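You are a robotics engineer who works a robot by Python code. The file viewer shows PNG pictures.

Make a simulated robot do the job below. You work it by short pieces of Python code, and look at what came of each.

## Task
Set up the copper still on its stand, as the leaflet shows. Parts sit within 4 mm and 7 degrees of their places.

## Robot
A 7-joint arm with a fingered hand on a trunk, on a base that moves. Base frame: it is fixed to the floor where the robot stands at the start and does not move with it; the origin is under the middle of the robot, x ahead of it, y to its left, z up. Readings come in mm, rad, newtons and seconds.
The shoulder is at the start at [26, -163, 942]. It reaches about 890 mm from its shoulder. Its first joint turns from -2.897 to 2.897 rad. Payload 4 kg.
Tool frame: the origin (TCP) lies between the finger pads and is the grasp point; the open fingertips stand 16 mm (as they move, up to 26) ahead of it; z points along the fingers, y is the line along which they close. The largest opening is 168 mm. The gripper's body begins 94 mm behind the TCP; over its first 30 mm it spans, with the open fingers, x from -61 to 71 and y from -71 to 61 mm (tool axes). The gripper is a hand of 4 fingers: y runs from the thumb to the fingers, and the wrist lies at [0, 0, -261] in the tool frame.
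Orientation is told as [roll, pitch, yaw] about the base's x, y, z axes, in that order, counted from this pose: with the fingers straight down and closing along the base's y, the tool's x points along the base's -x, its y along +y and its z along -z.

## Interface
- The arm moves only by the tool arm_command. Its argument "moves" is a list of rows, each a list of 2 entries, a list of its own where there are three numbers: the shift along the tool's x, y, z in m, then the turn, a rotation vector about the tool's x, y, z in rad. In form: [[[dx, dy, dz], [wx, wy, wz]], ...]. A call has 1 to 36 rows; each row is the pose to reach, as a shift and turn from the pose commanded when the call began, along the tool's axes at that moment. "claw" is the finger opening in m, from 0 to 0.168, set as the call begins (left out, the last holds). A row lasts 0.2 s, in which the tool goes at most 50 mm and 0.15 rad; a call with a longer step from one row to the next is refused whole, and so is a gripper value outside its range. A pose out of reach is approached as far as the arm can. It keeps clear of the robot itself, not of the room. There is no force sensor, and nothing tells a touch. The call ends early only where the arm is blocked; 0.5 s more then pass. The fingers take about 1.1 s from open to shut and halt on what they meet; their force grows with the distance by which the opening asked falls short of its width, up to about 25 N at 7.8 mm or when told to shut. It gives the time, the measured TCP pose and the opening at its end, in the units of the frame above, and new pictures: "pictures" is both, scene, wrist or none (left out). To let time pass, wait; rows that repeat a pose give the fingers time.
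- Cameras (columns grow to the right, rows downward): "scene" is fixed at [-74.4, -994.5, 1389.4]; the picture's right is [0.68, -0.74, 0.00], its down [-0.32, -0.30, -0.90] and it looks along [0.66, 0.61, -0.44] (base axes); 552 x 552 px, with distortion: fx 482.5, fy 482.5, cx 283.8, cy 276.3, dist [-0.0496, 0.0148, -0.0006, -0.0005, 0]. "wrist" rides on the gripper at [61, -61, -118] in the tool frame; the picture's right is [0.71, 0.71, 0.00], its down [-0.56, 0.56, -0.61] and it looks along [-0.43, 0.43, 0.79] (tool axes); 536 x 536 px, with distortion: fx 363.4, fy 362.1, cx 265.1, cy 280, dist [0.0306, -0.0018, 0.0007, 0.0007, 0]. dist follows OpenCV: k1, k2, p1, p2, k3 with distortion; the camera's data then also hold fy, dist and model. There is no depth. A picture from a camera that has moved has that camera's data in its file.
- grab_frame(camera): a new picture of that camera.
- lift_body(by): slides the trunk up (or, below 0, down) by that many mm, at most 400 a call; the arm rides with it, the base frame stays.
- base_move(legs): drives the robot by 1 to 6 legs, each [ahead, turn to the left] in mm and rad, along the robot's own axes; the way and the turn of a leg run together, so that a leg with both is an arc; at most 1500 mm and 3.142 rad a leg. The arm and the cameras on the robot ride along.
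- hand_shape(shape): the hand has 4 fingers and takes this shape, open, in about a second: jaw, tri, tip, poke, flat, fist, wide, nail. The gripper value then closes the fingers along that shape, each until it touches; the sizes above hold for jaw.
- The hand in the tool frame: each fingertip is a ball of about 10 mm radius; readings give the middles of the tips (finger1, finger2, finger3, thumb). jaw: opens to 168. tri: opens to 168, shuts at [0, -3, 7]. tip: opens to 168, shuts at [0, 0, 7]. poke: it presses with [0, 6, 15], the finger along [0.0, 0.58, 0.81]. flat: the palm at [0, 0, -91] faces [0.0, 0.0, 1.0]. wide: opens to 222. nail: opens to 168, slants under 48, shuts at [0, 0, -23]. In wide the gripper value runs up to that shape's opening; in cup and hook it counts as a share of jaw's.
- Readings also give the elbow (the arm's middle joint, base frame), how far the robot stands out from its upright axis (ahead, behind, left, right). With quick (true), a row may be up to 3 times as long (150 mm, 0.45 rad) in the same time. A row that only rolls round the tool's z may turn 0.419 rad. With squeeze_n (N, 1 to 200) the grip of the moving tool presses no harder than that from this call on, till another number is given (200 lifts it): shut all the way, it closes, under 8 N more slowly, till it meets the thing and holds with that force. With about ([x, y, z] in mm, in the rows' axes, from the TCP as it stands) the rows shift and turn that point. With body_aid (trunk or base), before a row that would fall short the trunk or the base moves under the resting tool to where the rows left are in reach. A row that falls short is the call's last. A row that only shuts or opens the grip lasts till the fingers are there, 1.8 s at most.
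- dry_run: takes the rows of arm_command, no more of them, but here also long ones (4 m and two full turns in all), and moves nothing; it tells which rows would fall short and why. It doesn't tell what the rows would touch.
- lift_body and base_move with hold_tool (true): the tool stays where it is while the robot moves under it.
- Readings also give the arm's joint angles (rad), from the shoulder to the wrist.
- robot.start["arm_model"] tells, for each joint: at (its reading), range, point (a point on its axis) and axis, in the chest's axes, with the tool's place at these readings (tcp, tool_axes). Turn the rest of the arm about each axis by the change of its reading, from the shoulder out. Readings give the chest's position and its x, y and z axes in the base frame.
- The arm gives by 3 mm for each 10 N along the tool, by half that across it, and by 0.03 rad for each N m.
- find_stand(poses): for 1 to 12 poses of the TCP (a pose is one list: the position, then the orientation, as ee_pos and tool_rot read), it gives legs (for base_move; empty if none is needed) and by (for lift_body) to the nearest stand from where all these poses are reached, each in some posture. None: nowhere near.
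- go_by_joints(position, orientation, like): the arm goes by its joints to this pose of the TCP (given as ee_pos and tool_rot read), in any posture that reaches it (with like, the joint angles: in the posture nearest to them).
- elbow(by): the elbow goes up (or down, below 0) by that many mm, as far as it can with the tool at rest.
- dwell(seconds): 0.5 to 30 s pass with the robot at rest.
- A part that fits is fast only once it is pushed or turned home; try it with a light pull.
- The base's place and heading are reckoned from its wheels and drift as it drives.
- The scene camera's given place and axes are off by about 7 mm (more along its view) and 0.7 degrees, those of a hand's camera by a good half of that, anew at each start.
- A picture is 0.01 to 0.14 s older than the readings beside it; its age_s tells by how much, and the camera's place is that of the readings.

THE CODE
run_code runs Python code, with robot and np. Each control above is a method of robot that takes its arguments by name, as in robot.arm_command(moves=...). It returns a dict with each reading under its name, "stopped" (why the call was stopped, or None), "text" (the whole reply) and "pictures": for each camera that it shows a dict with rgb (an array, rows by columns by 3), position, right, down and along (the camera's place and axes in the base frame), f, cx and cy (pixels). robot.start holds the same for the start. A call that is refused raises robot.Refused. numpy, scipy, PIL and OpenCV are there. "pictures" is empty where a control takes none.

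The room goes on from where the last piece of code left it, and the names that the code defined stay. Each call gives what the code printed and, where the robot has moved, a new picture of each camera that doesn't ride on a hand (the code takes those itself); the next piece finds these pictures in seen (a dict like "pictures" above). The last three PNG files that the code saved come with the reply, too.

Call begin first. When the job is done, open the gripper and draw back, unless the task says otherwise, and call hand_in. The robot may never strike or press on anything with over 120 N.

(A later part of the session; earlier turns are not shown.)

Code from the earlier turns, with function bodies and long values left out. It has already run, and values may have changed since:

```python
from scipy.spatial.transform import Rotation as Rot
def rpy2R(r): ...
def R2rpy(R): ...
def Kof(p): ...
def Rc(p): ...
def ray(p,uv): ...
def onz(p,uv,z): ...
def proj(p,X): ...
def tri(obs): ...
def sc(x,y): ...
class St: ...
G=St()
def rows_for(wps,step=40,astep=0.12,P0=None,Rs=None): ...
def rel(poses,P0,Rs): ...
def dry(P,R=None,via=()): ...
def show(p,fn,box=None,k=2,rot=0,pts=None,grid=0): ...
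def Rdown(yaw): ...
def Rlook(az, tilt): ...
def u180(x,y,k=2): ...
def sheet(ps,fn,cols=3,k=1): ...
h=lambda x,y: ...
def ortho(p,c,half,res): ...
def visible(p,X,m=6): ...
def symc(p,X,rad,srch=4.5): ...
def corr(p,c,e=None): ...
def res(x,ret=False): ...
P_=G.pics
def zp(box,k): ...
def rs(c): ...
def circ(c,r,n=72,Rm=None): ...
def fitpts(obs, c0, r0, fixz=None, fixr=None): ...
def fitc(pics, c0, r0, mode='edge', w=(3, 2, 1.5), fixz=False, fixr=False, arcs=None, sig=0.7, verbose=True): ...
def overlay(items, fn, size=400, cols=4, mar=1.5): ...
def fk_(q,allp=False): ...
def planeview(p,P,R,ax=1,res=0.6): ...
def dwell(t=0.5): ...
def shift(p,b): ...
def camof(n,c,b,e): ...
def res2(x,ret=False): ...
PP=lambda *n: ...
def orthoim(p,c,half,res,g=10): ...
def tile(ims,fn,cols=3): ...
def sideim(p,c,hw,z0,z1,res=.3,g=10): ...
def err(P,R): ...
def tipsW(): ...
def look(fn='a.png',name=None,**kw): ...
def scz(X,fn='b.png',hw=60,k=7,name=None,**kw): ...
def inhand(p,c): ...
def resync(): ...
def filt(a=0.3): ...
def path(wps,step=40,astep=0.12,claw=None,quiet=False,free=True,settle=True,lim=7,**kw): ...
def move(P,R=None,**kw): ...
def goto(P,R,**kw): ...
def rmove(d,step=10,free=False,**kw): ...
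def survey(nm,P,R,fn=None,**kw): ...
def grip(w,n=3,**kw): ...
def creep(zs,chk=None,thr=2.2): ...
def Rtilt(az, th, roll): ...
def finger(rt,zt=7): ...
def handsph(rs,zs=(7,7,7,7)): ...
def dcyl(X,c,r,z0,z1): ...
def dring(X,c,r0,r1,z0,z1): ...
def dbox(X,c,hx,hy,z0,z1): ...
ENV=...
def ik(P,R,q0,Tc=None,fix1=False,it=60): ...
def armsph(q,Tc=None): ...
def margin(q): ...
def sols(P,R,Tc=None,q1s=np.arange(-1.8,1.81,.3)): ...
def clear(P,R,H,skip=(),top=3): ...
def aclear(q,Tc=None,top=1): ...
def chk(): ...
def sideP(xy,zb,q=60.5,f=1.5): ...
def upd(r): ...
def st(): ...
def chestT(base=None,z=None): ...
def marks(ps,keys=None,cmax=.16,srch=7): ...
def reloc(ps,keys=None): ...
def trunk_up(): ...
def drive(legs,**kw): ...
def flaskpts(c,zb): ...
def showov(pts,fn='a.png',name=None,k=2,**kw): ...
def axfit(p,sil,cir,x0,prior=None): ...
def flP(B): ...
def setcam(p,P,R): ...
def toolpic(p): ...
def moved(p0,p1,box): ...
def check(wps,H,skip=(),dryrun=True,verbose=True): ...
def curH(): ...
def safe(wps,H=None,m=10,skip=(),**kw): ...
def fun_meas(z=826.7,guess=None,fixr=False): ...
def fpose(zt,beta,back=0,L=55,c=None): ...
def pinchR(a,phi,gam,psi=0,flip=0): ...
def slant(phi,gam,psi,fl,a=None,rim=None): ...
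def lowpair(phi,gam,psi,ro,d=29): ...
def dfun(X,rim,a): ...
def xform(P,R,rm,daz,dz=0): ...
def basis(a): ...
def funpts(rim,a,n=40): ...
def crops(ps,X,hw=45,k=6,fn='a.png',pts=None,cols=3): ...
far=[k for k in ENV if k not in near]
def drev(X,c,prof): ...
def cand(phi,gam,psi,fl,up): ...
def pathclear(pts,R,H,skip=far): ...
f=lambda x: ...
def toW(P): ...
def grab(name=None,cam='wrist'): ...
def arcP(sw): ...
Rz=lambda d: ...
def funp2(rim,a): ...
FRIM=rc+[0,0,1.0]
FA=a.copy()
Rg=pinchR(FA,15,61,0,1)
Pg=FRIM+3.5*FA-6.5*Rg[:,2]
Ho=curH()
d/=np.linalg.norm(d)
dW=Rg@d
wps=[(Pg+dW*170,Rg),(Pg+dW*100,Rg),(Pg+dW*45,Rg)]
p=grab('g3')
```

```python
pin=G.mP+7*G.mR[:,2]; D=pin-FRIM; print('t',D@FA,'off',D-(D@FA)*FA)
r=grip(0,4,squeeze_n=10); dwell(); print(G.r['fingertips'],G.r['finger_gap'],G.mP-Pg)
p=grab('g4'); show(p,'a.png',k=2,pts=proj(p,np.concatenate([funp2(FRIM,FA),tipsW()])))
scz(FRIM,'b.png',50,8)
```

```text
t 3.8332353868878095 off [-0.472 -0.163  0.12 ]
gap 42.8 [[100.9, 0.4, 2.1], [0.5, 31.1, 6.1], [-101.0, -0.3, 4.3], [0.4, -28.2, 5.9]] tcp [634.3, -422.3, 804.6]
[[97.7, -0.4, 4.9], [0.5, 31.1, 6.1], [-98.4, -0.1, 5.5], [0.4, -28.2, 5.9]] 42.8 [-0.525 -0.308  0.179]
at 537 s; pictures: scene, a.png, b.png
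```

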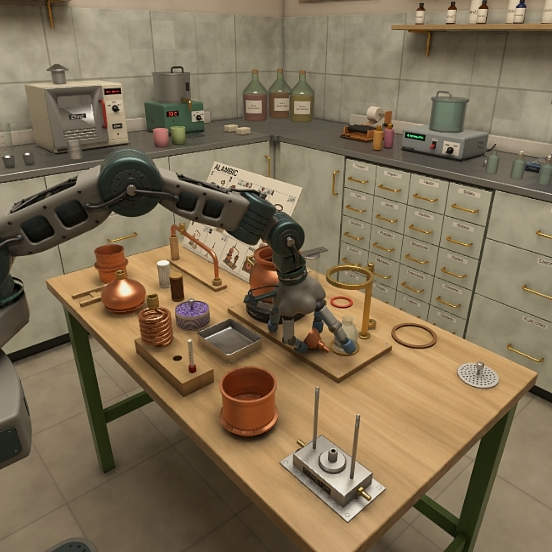

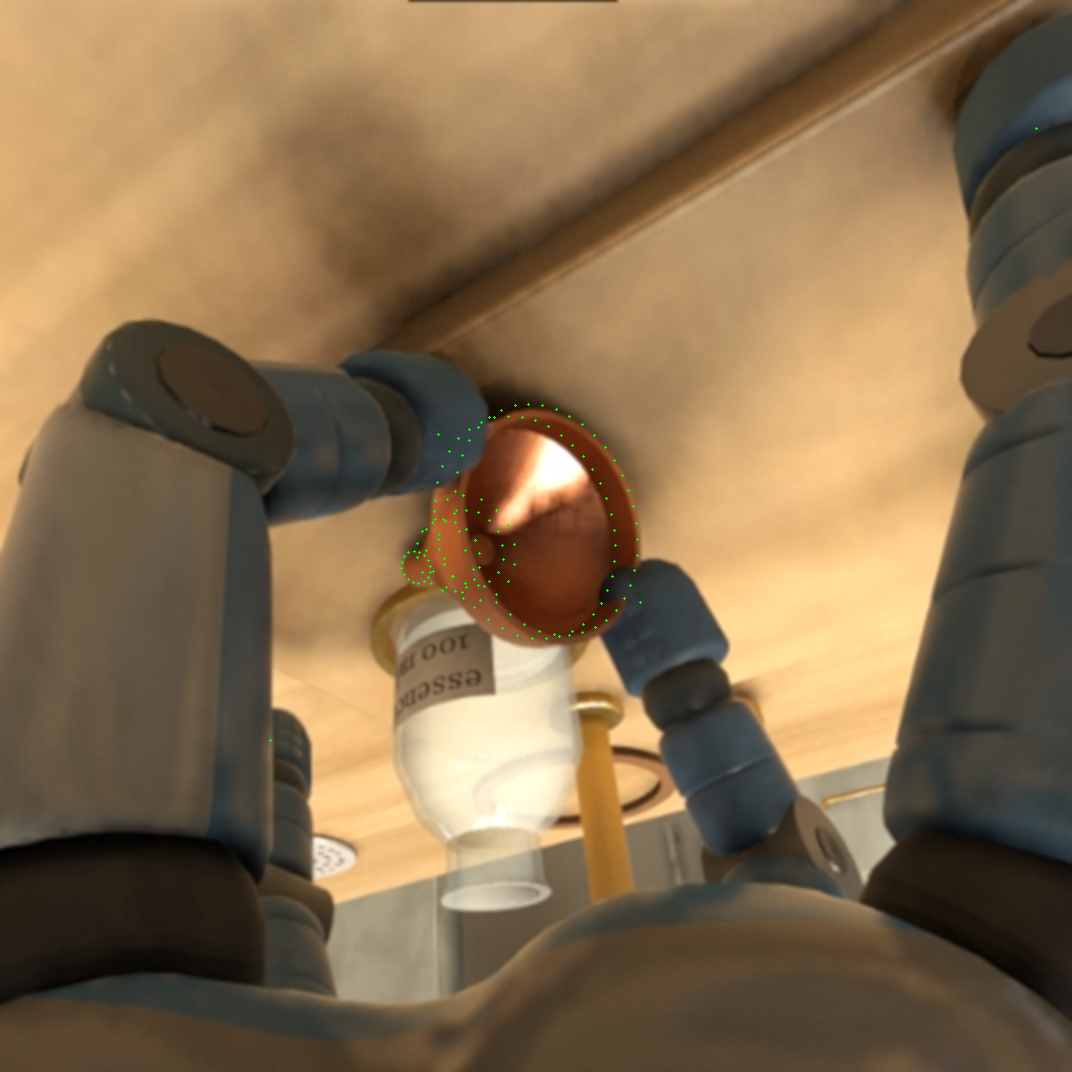

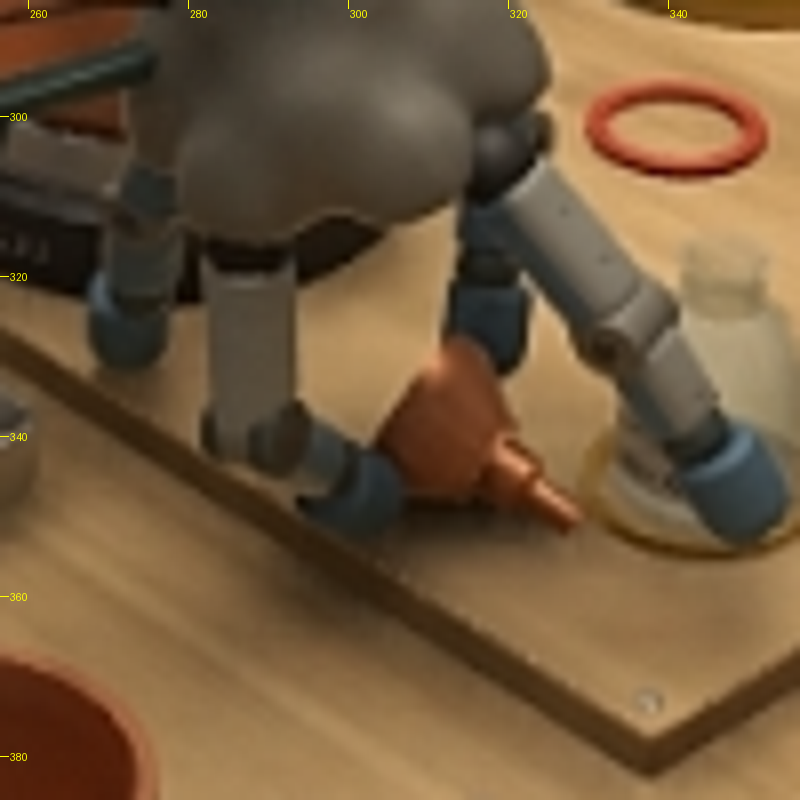

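```python
upd(robot.dwell(seconds=1.5)); print(G.r['finger_gap'],G.r['fingertips'])
path([(Pg+dW*10,Rg)],step=3,free=False); print(G.r['finger_gap'],G.r['fingertips'])
grab('g5'); upd(robot.dwell(seconds=3)); print(G.r['finger_gap'],G.r['fingertips']); grab('g6')
ims=[show(P_[n],'/tmp/t.jpg',box=(180,180,340,340),k=3,grid=20) for n in ('g4','g5','g6')]; tile(ims,'a.png',3)
scz(FRIM,'b.png',50,8)
```

```text
42.8 [[97.7, -0.4, 4.9], [0.5, 31.1, 6.1], [-98.4, -0.1, 5.5], [0.4, -28.2, 5.9]]
t 540.2 pos [ 630.3 -421.7  819.2] rot [ 0.245 -0.118 -1.462] gap 42.8 q [-0.75  1.18  1.05  1.06 -0.06  0.76 -0.58] base [-73.0, -253.6, -0.091] up 21.0
42.8 [[97.7, -0.4, 4.9], [0.5, 31.1, 6.1], [-97.5, 0.5, 4.3], [0.2, -29.2, 6.2]]
42.8 [[97.7, -0.4, 4.9], [0.5, 31.1, 6.1], [-97.5, 0.5, 4.3], [0.2, -29.2, 6.2]]
at 543 s; pictures: scene, a.png, b.png
```

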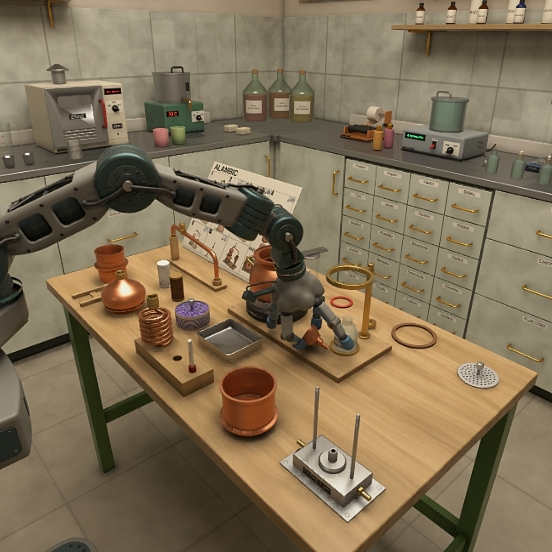

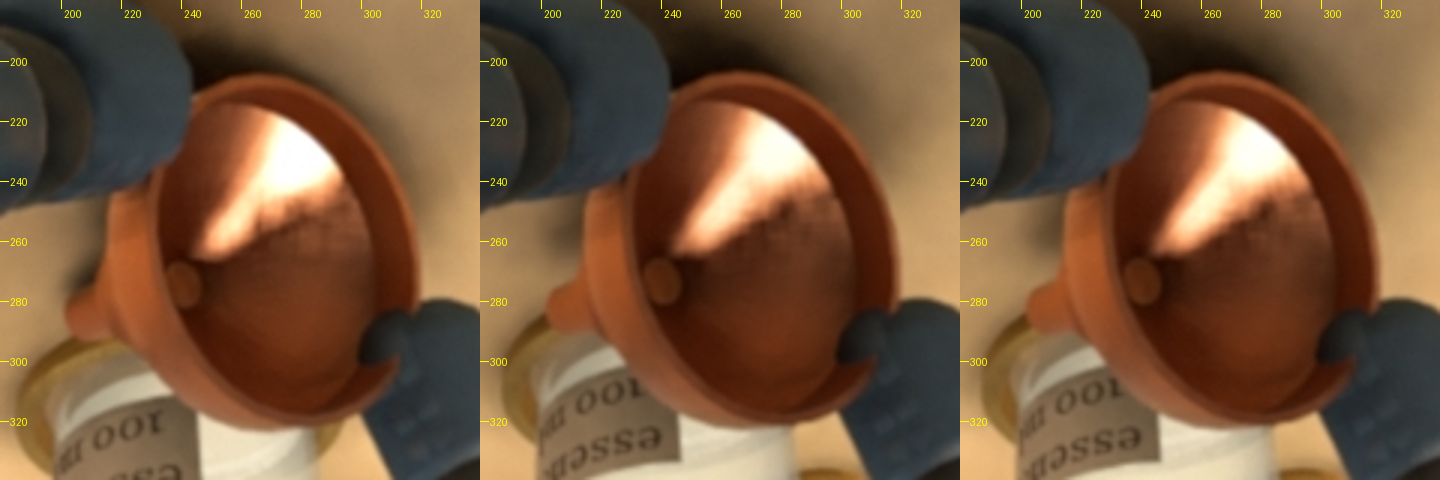

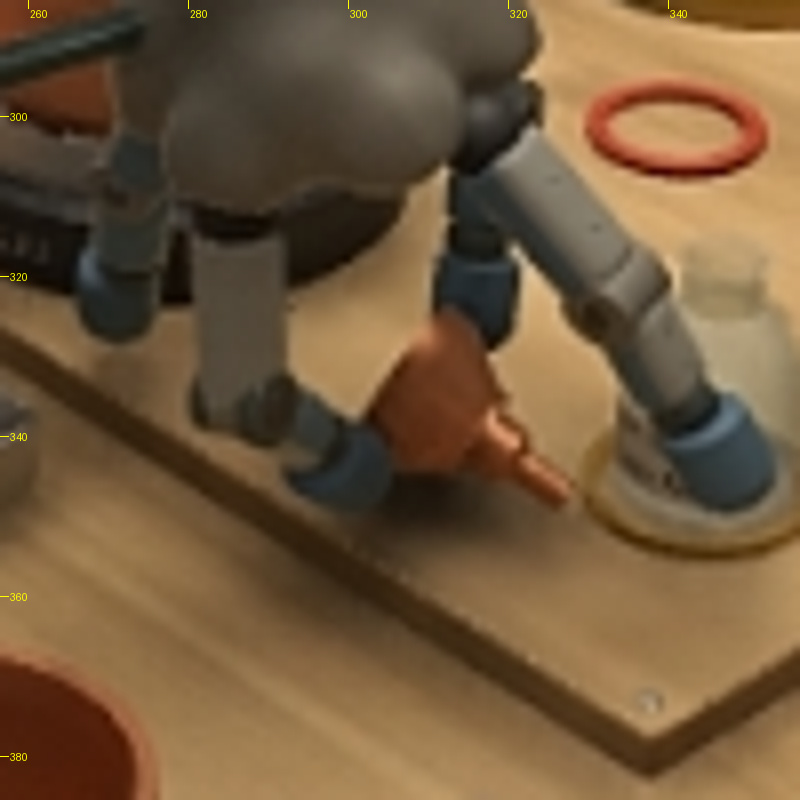

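```python
p=P_['g6']; print(p.keys())
def t2w(p,X): return p['tcp']+np.atleast_2d(X)@p['R'].T
rim_t=Rg.T@(FRIM-Pg); a_t=Rg.T@FA; print(rim_t,a_t)
rim_t=rim_t+[0,0.8,0]
show(p,'a.png',box=(180,180,340,340),k=6,grid=20,pts=proj(p,t2w(p,funp2(rim_t,a_t))))
def withobj(H,S,nm='obj'):
    return np.concatenate([H[0],S]),H[1]+[nm]*len(S)
fp=funp2(rim_t,a_t); HF=withobj(curH(),np.c_[fp,np.zeros(len(fp))],'fun')
ENV.pop('funnel',None)
for az in (-45,-40,-30,-20,-10,0):
    Rp=Rtilt(az,61,180); print(az,(Rp@a_t).round(2))
    for z in (882.5,887,912):
        rimW=np.array([687.6,-482.6,z]); Pp=rimW-Rp@rim_t; print('  ',z,clear(Pp,Rp,HF,['flask']))
```

```text
dict_keys(['position', 'right', 'down', 'along', 'f', 'cx', 'cy', 'fy', 'dist', 'model', 'age_s', 'rgb', 'tcp', 'R', 'tips'])
[ 3.061 -0.     4.803] [-0.875  0.     0.485]
-45 [ 0.  0. -1.]
   882.5 [(-1.3, 'uring', 'f0'), (4.3, 'board', 'f2'), (5.4, 'lring', 'f2')]
   887 [(3.2, 'uring', 'f0'), (8.2, 'lring', 'f2'), (8.8, 'board', 'f2')]
   912 [(13.4, 'uring', 'f1'), (29.7, 'lring', 'f2'), (33.8, 'board', 'f2')]
-40 [-0.  0. -1.]
   882.5 [(-1.3, 'uring', 'f0'), (4.3, 'board', 'f2'), (5.4, 'lring', 'f2')]
   887 [(3.2, 'uring', 'f0'), (8.2, 'lring', 'f2'), (8.8, 'board', 'f2')]
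   912 [(13.5, 'uring', 'f1'), (29.7, 'lring', 'f2'), (33.1, 'arm_', 'f0')]
-30 [-0. -0. -1.]
   882.5 [(-1.3, 'uring', 'f0'), (4.3, 'board', 'f2'), (5.3, 'arm_', 'f0')]
   887 [(3.2, 'uring', 'f0'), (8.2, 'arm_', 'f0'), (8.2, 'lring', 'f2')]
   912 [(13.6, 'uring', 'f1'), (28.7, 'post', 'f0'), (29.7, 'lring', 'f2')]
-20 [-0. -0. -1.]
   882.5 [(-1.3, 'uring', 'f0'), (-0.2, 'arm_', 'f0'), (4.3, 'board', 'f2')]
   887 [(3.2, 'uring', 'f0'), (3.8, 'arm_', 'f0'), (7.9, 'post', 'f0')]
   912 [(13.5, 'uring', 'f3'), (25.3, 'post', 'f0'), (28.1, 'arm_', 'f0')]
-10 [-0. -0. -1.]
   882.5 [(-1.8, 'arm_', 'f0'), (-1.3, 'uring', 'f0'), (3.2, 'post', 'f0')]
   887 [(2.7, 'arm_', 'f0'), (3.2, 'uring', 'f0'), (4.6, 'post', 'f0')]
   912 [(13.4, 'uring', 'f3'), (23.7, 'post', 'f0'), (27.7, 'arm_', 'f0')]
0 [-0. -0. -1.]
   882.5 [(-1.8, 'arm_', 'f0'), (-1.3, 'uring', 'f0'), (3.7, 'post', 'f0')]
   887 [(2.7, 'arm_', 'f0'), (3.2, 'uring', 'f0'), (5.0, 'post', 'f0')]
   912 [(13.4, 'uring', 'f3'), (23.9, 'post', 'f0'), (27.7, 'arm_', 'f0')]
at 543 s; pictures: a.png
```

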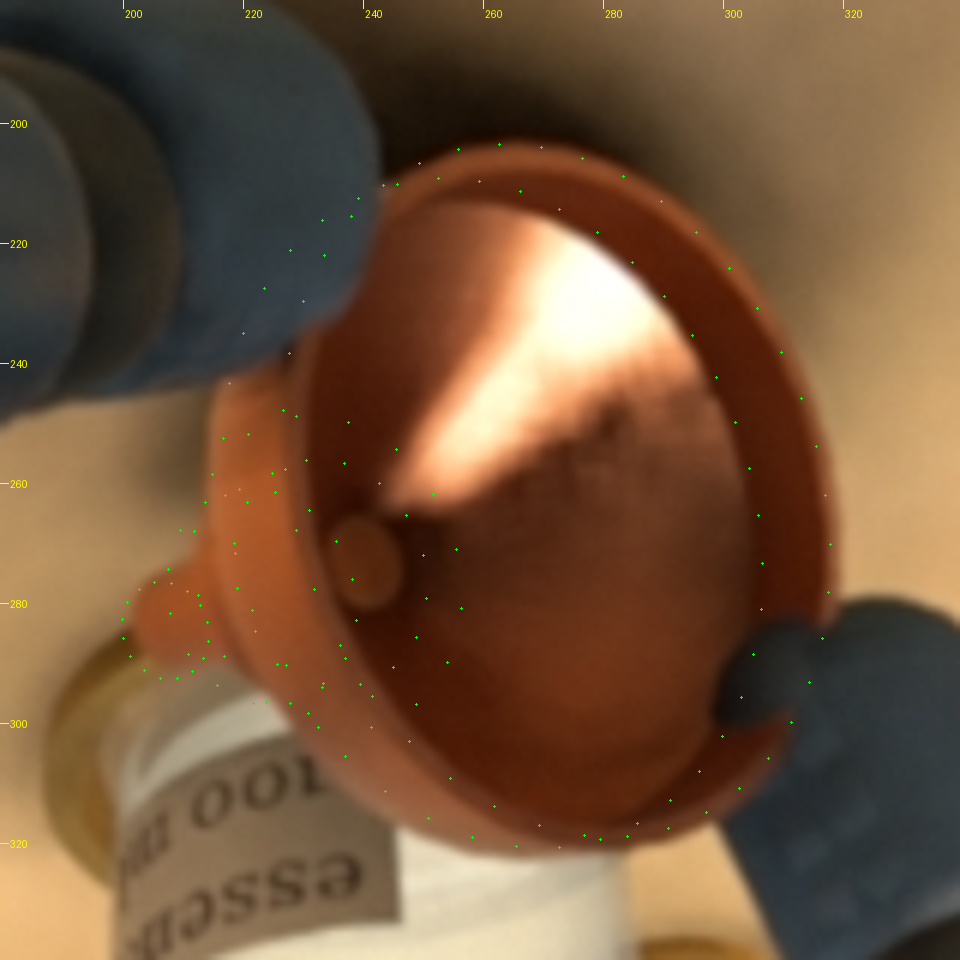

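```python
AZ=-40; Rp=Rtilt(AZ,61,180); u=np.array([np.cos(np.radians(AZ)),np.sin(np.radians(AZ)),0])
FM=np.array([687.6,-482.6,0.])
def PF(back,z): return FM+[0,0,z]-back*u-Rp@rim_t
from scipy.spatial.transform import Slerp
def slerp(A,B,t): return Slerp([0,1],Rot.from_matrix([A,B]))(t).as_matrix()
print(np.degrees(Rot.from_matrix(Rp@Rg.T).magnitude()))
wps=[(Pg+dW*45,Rg),(Pg+dW*90,Rg),(np.array([560,-420,905.]),Rg),(np.array([550,-410,915.]),slerp(Rg,Rp,.5)),(PF(150,920),Rp),(PF(70,920),Rp)]
print(check(wps,HF))
```

```text
138.01241732729886
[ 619. -413.  851.] [(8.8, 'uring', 'body'), (17.1, 'lring', 'fun')]
[ 604. -403.  892.] [(22.1, 'uring', 'f2'), (39.1, 'pot', 'f0')]
[ 560. -420.  905.] [(30.6, 'uring', 'f2'), (52.6, 'handles', 'f1')]
[ 550. -410.  915.] [(35.1, 'col', 'f2'), (66.6, 'pot', 'f0')]
[ 569. -382.  920.] [(33.7, 'tray', 'f2'), (57.3, 'table', 'f2')]
[ 630. -433.  920.] [(27.0, 'uring', 'fun'), (40.1, 'handles', 'f3')]
every row is in reach
8.8
at 543 s; pictures: scene
```

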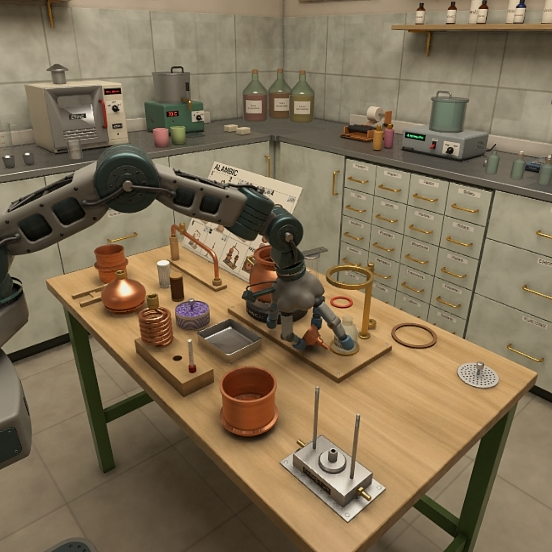

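```python
path(wps[:3],step=12,quiet=False); print(G.r['finger_gap'])
path(wps[3:4],step=12,astep=.08); print(G.r['finger_gap'])
p=grab('g7'); show(p,'a.png',k=1.5,pts=proj(p,t2w(p,funp2(rim_t,a_t))))
```

```text
t 546.5 pos [ 561.3 -419.2  905.8] rot [ 0.245 -0.116 -1.462] gap 42.8 q [-0.9   1.41  0.74  1.32 -0.1   0.82 -0.64] base [-73.0, -253.6, -0.091] up 21.0
42.8
t 550.7 pos [ 549.6 -410.8  915.3] rot [ 0.599  0.491 -2.392] gap 42.9 q [-1.23  1.9   0.65  1.7  -0.36  0.11  0.39] base [-73.0, -253.6, -0.091] up 21.0
42.9
at 551 s; pictures: scene, a.png
```

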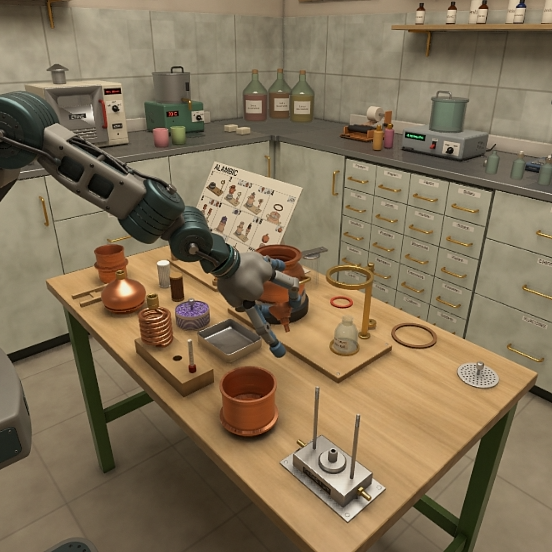

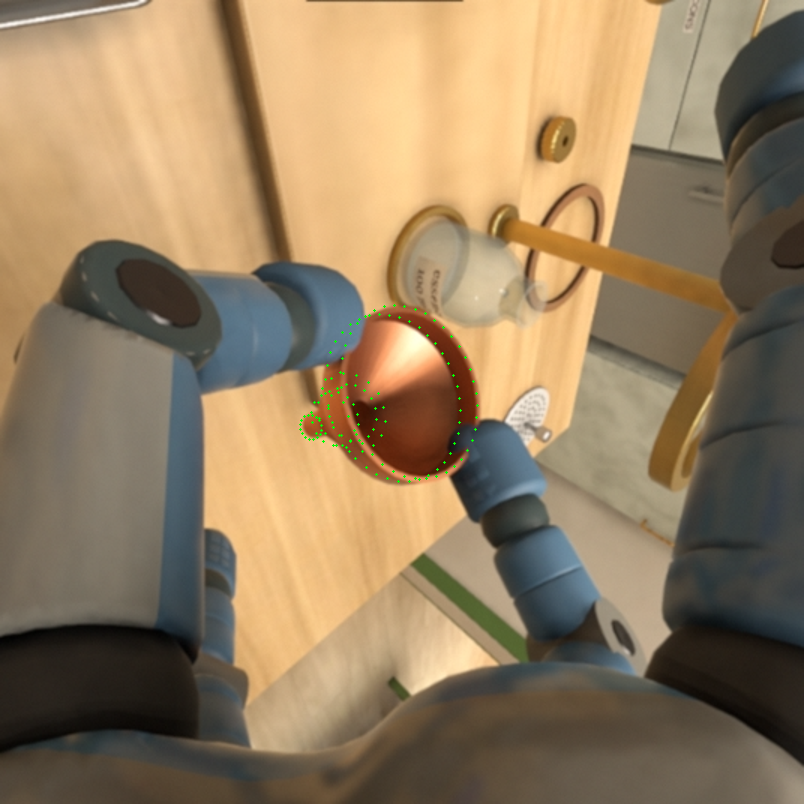

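```python
path(wps[4:5],step=12,astep=.08); print(G.r['finger_gap'],G.r['elbow'])
grab('h0')
path(wps[5:],step=12); print(G.r['finger_gap'],G.r['elbow'])
p=grab('h1'); mouth=np.concatenate([circ(FM+[0,0,855],13.3,24),circ(FM+[0,0,855],10.6,24)])
show(p,'a.png',k=2,pts=proj(p,np.concatenate([t2w(p,funp2(rim_t,a_t)),mouth])))
scz(G.mP+[20,-20,-20],'b.png',50,8,pts=np.concatenate([t2w(p,funp2(rim_t,a_t)),mouth]))
```

```text
t 554.7 pos [ 567.4 -382.5  919.3] rot [0.01  1.065 2.455] gap 41.9 q [-1.46  1.66  0.78  1.77  0.38 -0.4   1.93] base [-73.0, -253.6, -0.091] up 16.0
41.9 [221.6, -151.5, 1252.1]
t 557.1 pos [ 630.1 -433.4  920.3] rot [-0.007  1.067  2.44 ] gap 41.9 q [-1.24  1.53  0.87  1.55  0.29 -0.31  1.82] base [-73.0, -253.6, -0.091] up 16.0
41.9 [265.2, -189.1, 1232.1]
Traceback (most recent call last):
  File "code119", line 6, in <module>
    scz(G.mP+[20,-20,-20],'b.png',50,8,pts=np.concatenate([t2w(p,funp2(rim_t,a_t)),mouth]))
    ~~~^^^^^^^^^^^^^^^^^^^^^^^^^^^^^^^^^^^^^^^^^^^^^^^^^^^^^^^^^^^^^^^^^^^^^^^^^^^^^^^^^^^^
  File "code30", line 23, in scz
    p=grab(name,'scene'); u,v=proj(p,X)[0].astype(int); show(p,fn,box=(u-hw,v-hw,u+hw,v+hw),k=k,grid=20,**kw); return p
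                                                        ~~~~^^^^^^^^^^^^^^^^^^^^^^^^^^^^^^^^^^^^^^^^^^^^^^^^^
  File "code4", line 51, in show
    for u,v in np.atleast_2d(pts):
        ^^^
ValueError: too many values to unpack (expected 2)
at 557 s; pictures: scene, a.png
```

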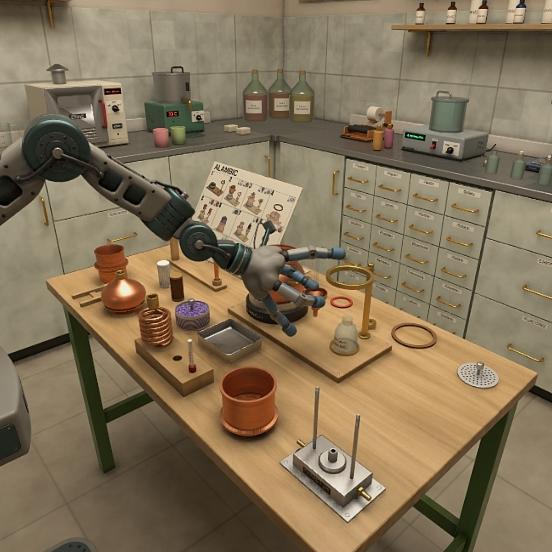

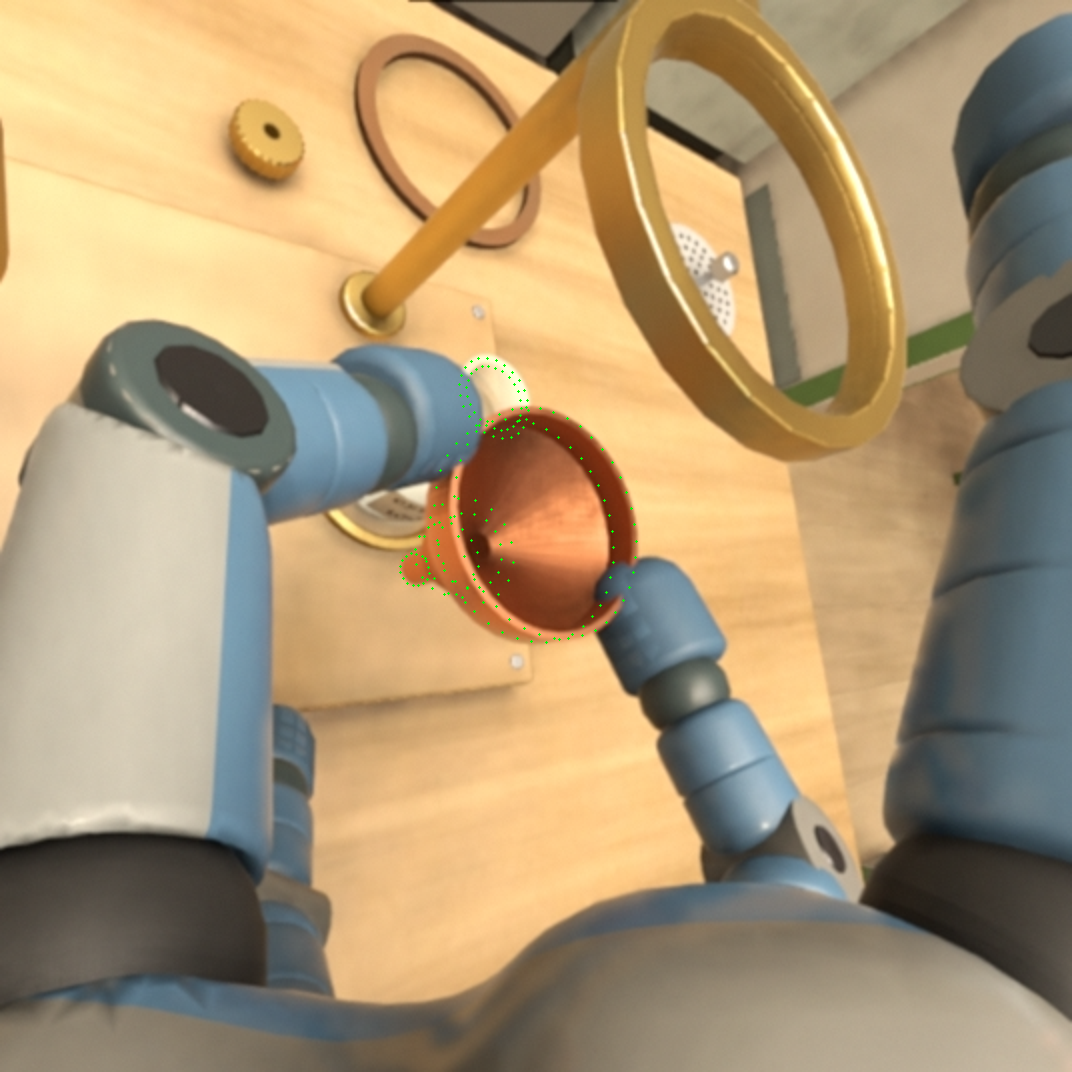

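```python
def sov(X,fn,hw,k,pts):
    p=grab('sc','scene'); u,v=proj(p,X)[0].astype(int); return show(p,fn,box=(u-hw,v-hw,u+hw,v+hw),k=k,grid=20,pts=None if pts is None else proj(p,pts))
w=[(PF(30,918),Rp),(PF(0,917),Rp)]
print(check(w,HF))
path(w[:1],step=10); grab('h2'); path(w[1:],step=8)
p=grab('h3'); fw=t2w(p,funp2(rim_t,a_t))
pk=crops(PP('h2','h3'),FM+[0,0,865],hw=70,k=4,pts=mouth,cols=2)
sov(FM+[0,0,880],'b.png',40,10,None); print(G.r['finger_gap'],t2w(p,rim_t),t2w(p,rim_t+56*a_t))
```

```text
[ 661. -459.  918.] [(13.9, 'flask', 'fun'), (15.5, 'uring', 'f1')]
[ 684. -478.  917.] [(5.5, 'flask', 'fun'), (9.1, 'uring', 'f1')]
every row is in reach
5.5
t 558.9 pos [ 661.8 -459.2  917.2] rot [-0.006  1.066  2.442] gap 41.9 q [-1.12  1.44  0.94  1.42  0.26 -0.26  1.78] base [-73.0, -253.6, -0.091] up 16.0
t 560.6 pos [ 682.3 -479.4  917.7] rot [-0.006  1.066  2.442] gap 41.2 q [-1.03  1.36  0.99  1.33  0.24 -0.22  1.76] base [-73.0, -253.6, -0.091] up 16.0
41.2 [[ 686.857 -483.793  917.162]] [[ 686.983 -483.728  861.162]]
at 561 s; pictures: scene, a.png, b.png
```

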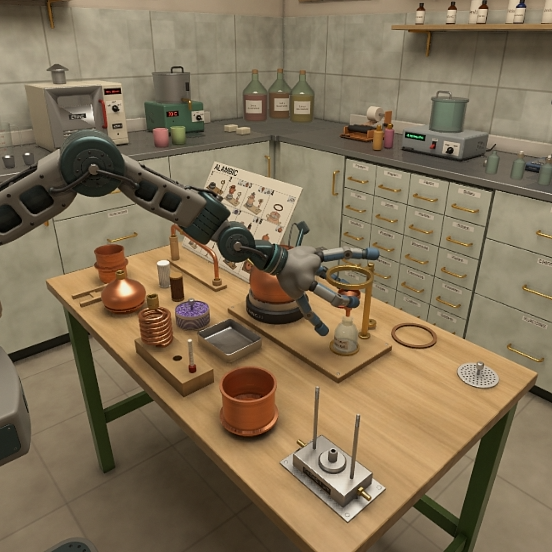

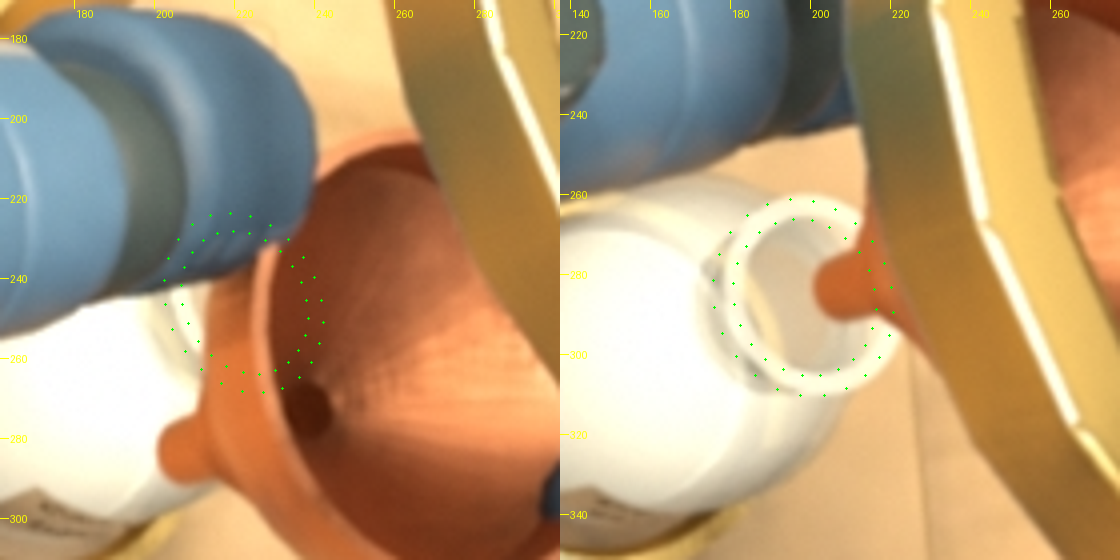

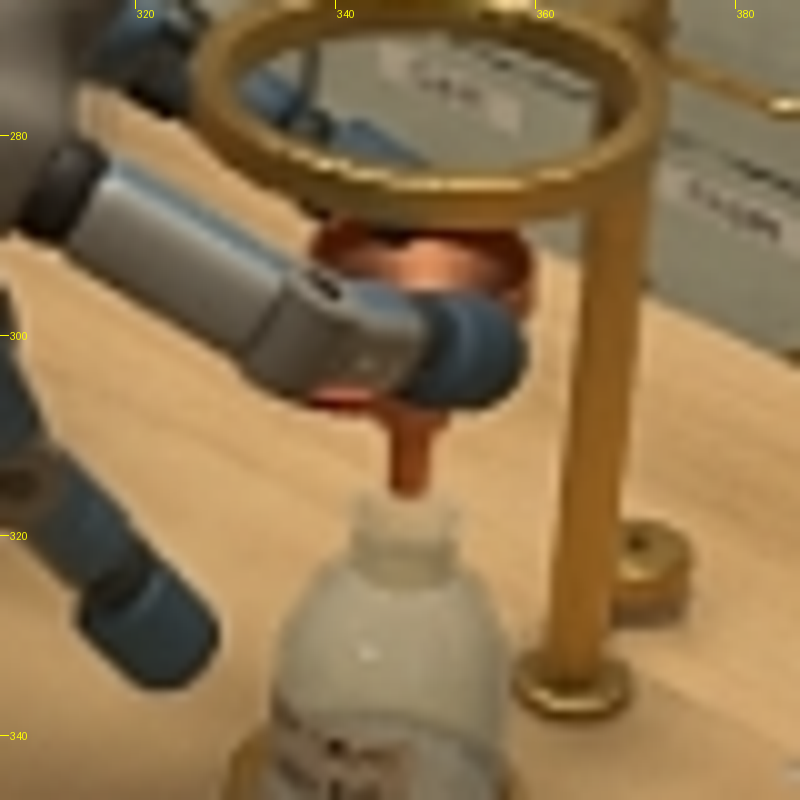

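```python
cor=np.array([0.5,0.7,0])
path([(PF(0,896)+cor,Rp)],step=6,free=False)
p=grab('h4'); print(G.r['finger_gap'],t2w(p,rim_t),t2w(p,rim_t+37.5*a_t))
pk=crops(PP('h4'),FM+[0,0,865],hw=70,k=6,pts=np.concatenate([mouth,t2w(p,funp2(rim_t,a_t))]),cols=1)
sov(FM+[0,0,870],'b.png',30,12,None)
```

```text
t 562.3 pos [ 686.  -477.   895.4] rot [-0.006  1.066  2.442] gap 41.2 q [-1.01  1.34  1.04  1.32  0.25 -0.26  1.78] base [-73.0, -253.6, -0.091] up 16.0
41.2 [[ 689.444 -481.586  895.971]] [[ 689.565 -481.503  858.471]]
at 562 s; pictures: scene, a.png, b.png
```

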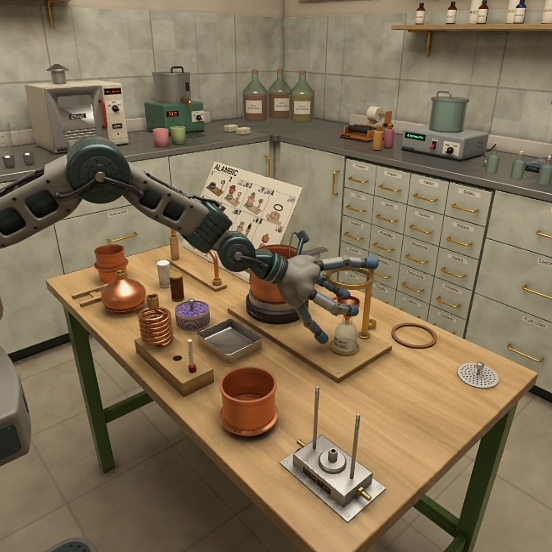

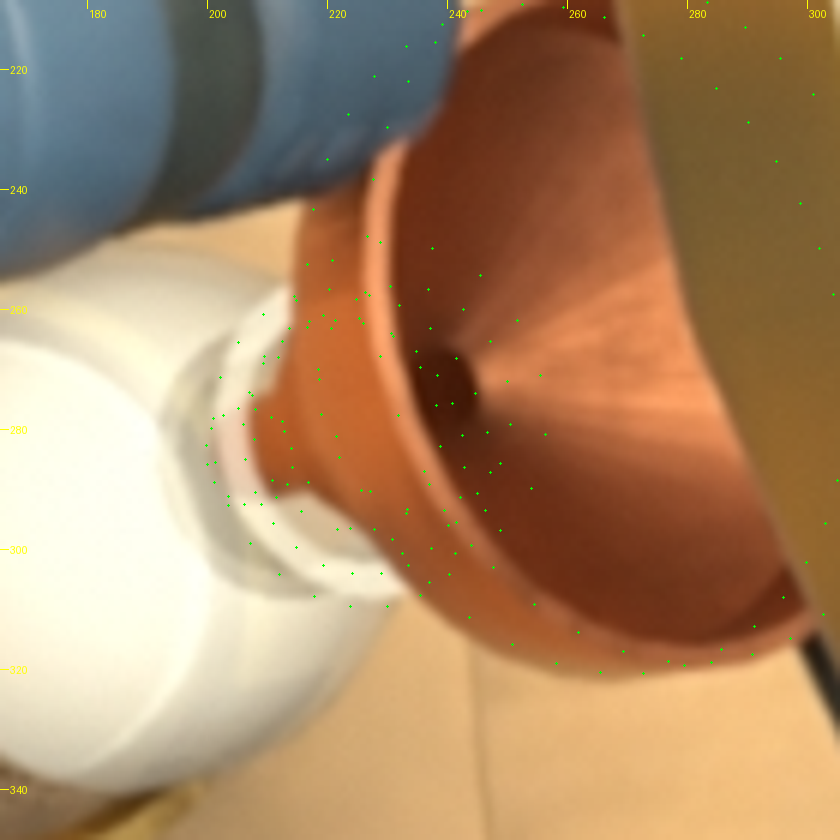

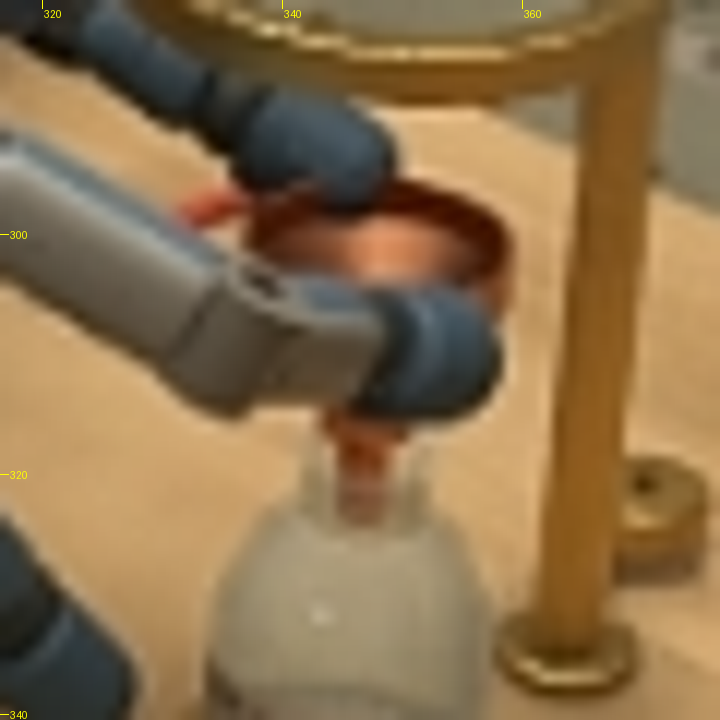

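```python
cor=np.array([-0.4,0.,0])
for z in (894,891,888.5,886):
    path([(PF(0,z)+cor,Rp)],step=3,free=False,quiet=True)
    p=grab('h5'); print(z,G.r['finger_gap'],t2w(p,rim_t),(G.mP-G.P).round(1),(Rot.from_matrix(G.mR@G.R.T).as_rotvec()*1000).round(0),G.r['fingertips'][0],G.r['fingertips'][2])
    if (G.mP-G.P)[2]>2: break
pk=crops(PP('h5'),FM+[0,0,865],hw=70,k=6,pts=np.concatenate([mouth,t2w(p,funp2(rim_t,a_t))]),cols=1)
sov(FM+[0,0,880],'b.png',55,8,None)
```

```text
894 41.2 [[ 688.832 -483.07   893.056]] [ 1.8 -1.2 -1.1] [ 2. -1. -0.] [97.7, -0.4, 4.9] [-97.5, 0.5, 4.3]
891 41.2 [[ 687.53  -484.362  891.132]] [ 1.3 -0.8  0.4] [ 2. -1. -0.] [97.7, -0.4, 4.9] [-97.5, 0.5, 4.3]
888.5 41.2 [[ 688.474 -482.41   887.892]] [ 1.9 -0.4 -0.9] [ 2. -2.  2.] [97.7, -0.4, 4.9] [-97.5, 0.5, 4.3]
886 41.2 [[ 688.096 -483.044  886.803]] [1.2 0.1 0.7] [ 2. -2.  2.] [97.7, -0.4, 4.9] [-97.5, 0.5, 4.3]
at 566 s; pictures: scene, a.png, b.png
```

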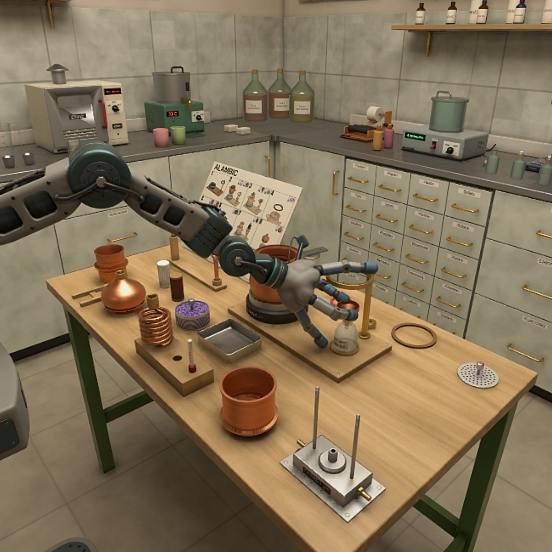

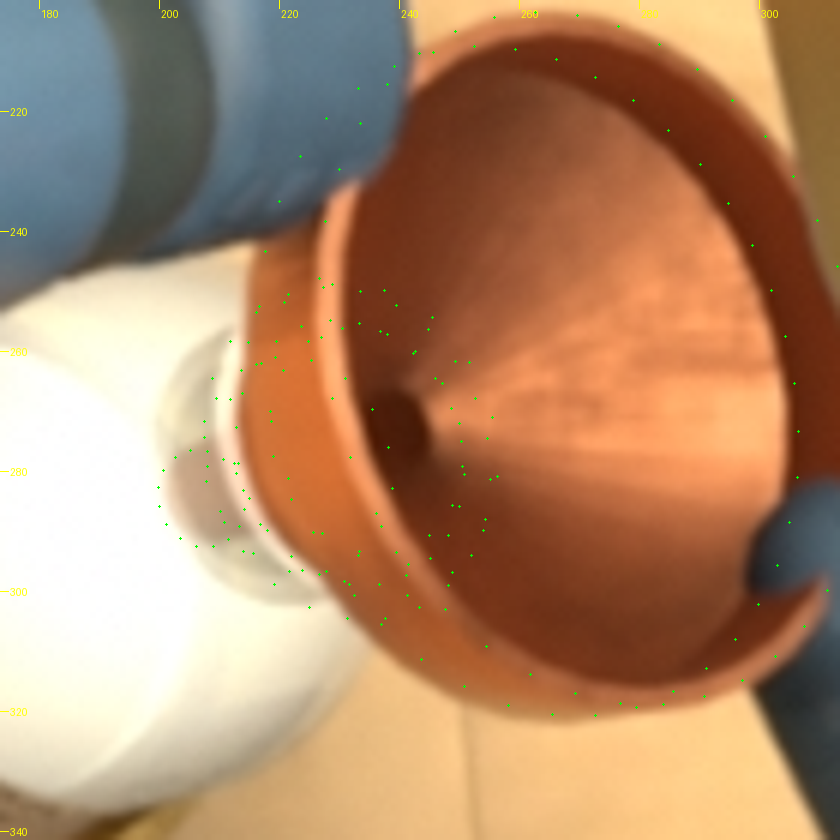

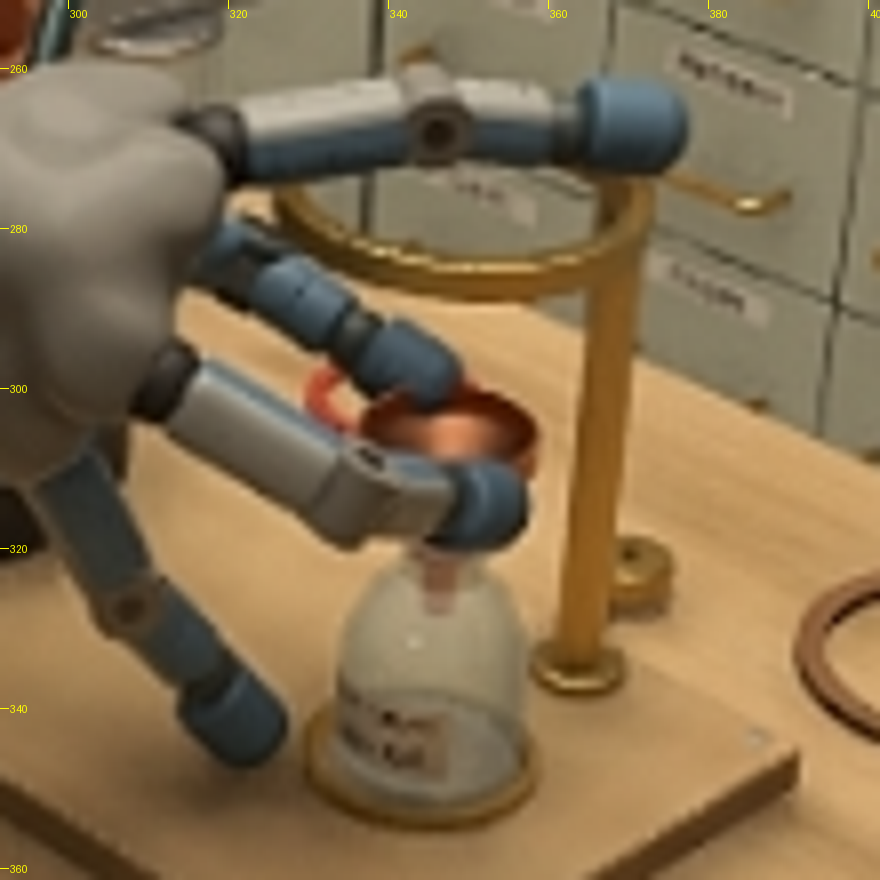

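```python
path([(PF(0,884.8)+cor,Rp)],step=3,free=False,quiet=True); print(G.mP-G.P,G.r['fingertips'])
P1=G.P.copy()
ps_=[(P1,Rp),(P1+[0,0,5],Rp),(P1+[0,0,9],Rp),(P1+[0,0,9],Rp)]
r=upd(robot.arm_command(moves=rel(ps_,G.P,G.R),claw=0.064)); G.P=ps_[-1][0]; print(r['stopped'],r['finger_gap'],r['fingertips']); dwell(); print(G.mP-G.P,G.r['fingertips'])
p=grab('h6'); show(p,'a.png',k=1.5,pts=proj(p,funp2(FM+[0,0,882.5],np.array([0,0.001,-1.]))))
sov(FM+[0,0,880],'b.png',55,8,None)
```

```text
[ 1.881  0.293 -1.051] [[99.1, -0.8, 3.5], [0.0, 29.8, 6.2], [-97.5, 0.5, 4.3], [0.0, -28.7, 7.5]]
None 64.7 [[123.6, -0.4, -12.9], [0.2, 40.6, 6.9], [-127.8, 0.1, -17.5], [-0.9, -42.3, 7.2]]
[2.181 0.093 1.349] [[123.6, -0.4, -12.9], [0.2, 40.6, 6.9], [-127.8, 0.1, -17.5], [-0.9, -42.3, 7.2]]
at 570 s; pictures: scene, a.png, b.png
```

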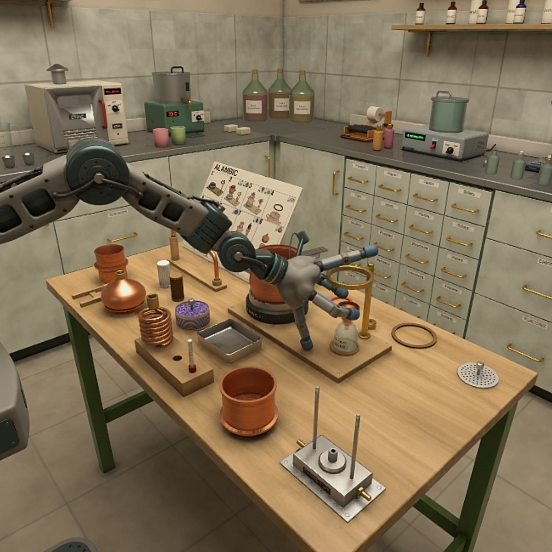

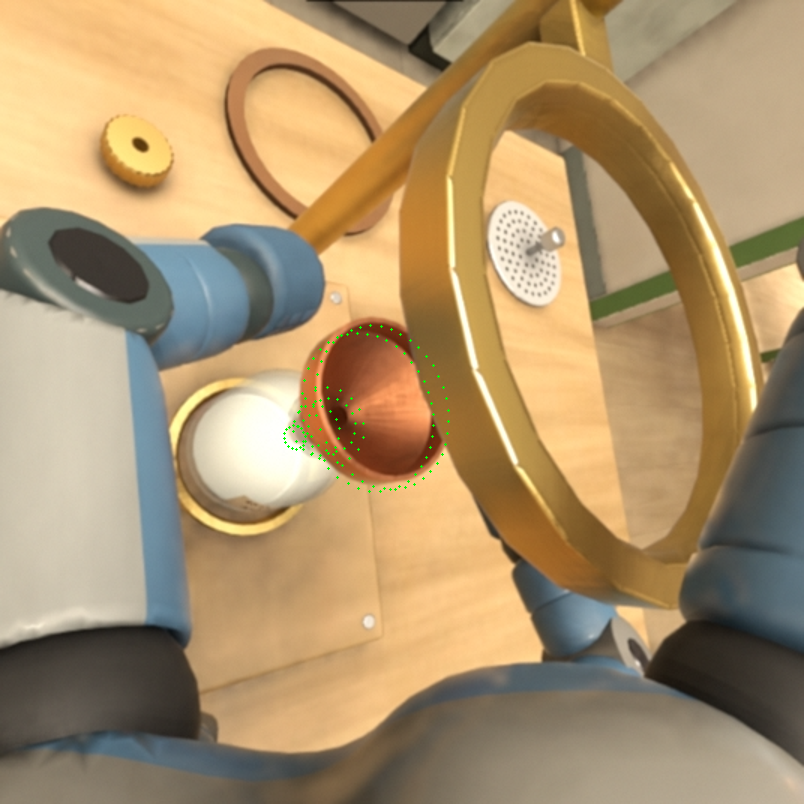

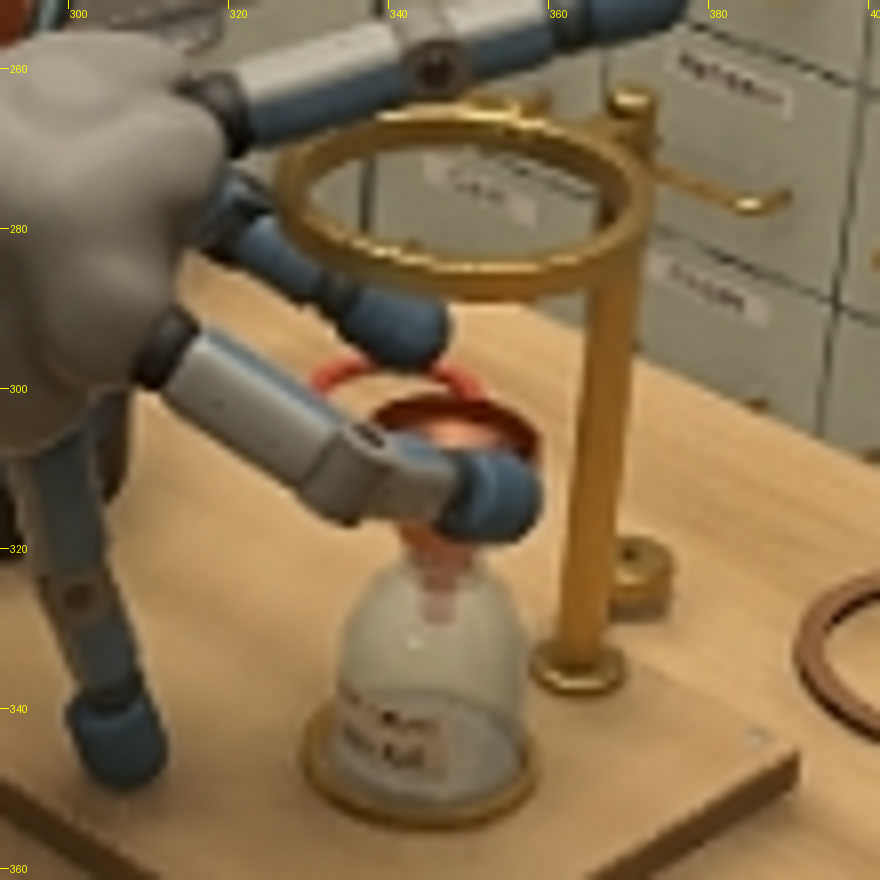

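```python
FUNR=FM+[0,0,882.5]; DN=np.array([0,0.001,-1.])
ENV['funnel']=lambda X:dfun(X,FUNR,DN)
Ho=curH()
w=[(PF(3,903),Rp),(PF(40,905),Rp),(PF(90,915),Rp)]
print(check(w,Ho))
path(w[:1],step=5,free=False,quiet=True); print(G.r['fingertips']); grab('k0')
path(w[1:2],step=10,quiet=True); grab('k1')
path(w[2:],step=15); grab('k2')
pk=crops(PP('k0','k1','k2'),FUNR+[0,0,-15],hw=80,k=3,pts=funp2(FUNR,DN))
sov(FM+[0,0,850],'b.png',40,10,None)
```

```text
[ 681. -476.  903.] [(8.9, 'board', 'f2'), (11.9, 'funnel', 'f1')]
[ 653. -453.  905.] [(9.4, 'board', 'f2'), (13.4, 'funnel', 'f1')]
[ 615. -420.  915.] [(18.1, 'board', 'f2'), (24.7, 'handles', 'f3')]
every row is in reach
8.9
[[123.6, -0.4, -12.9], [0.2, 40.6, 6.9], [-123.7, 0.3, -13.0], [-0.9, -42.3, 7.2]]
t 574.6 pos [ 613.9 -420.6  914.2] rot [-0.005  1.065  2.44 ] gap 64.7 q [-1.31  1.59  0.9   1.57  0.31 -0.35  1.85] base [-73.0, -253.6, -0.091] up 6.0
at 575 s; pictures: scene, a.png, b.png
```

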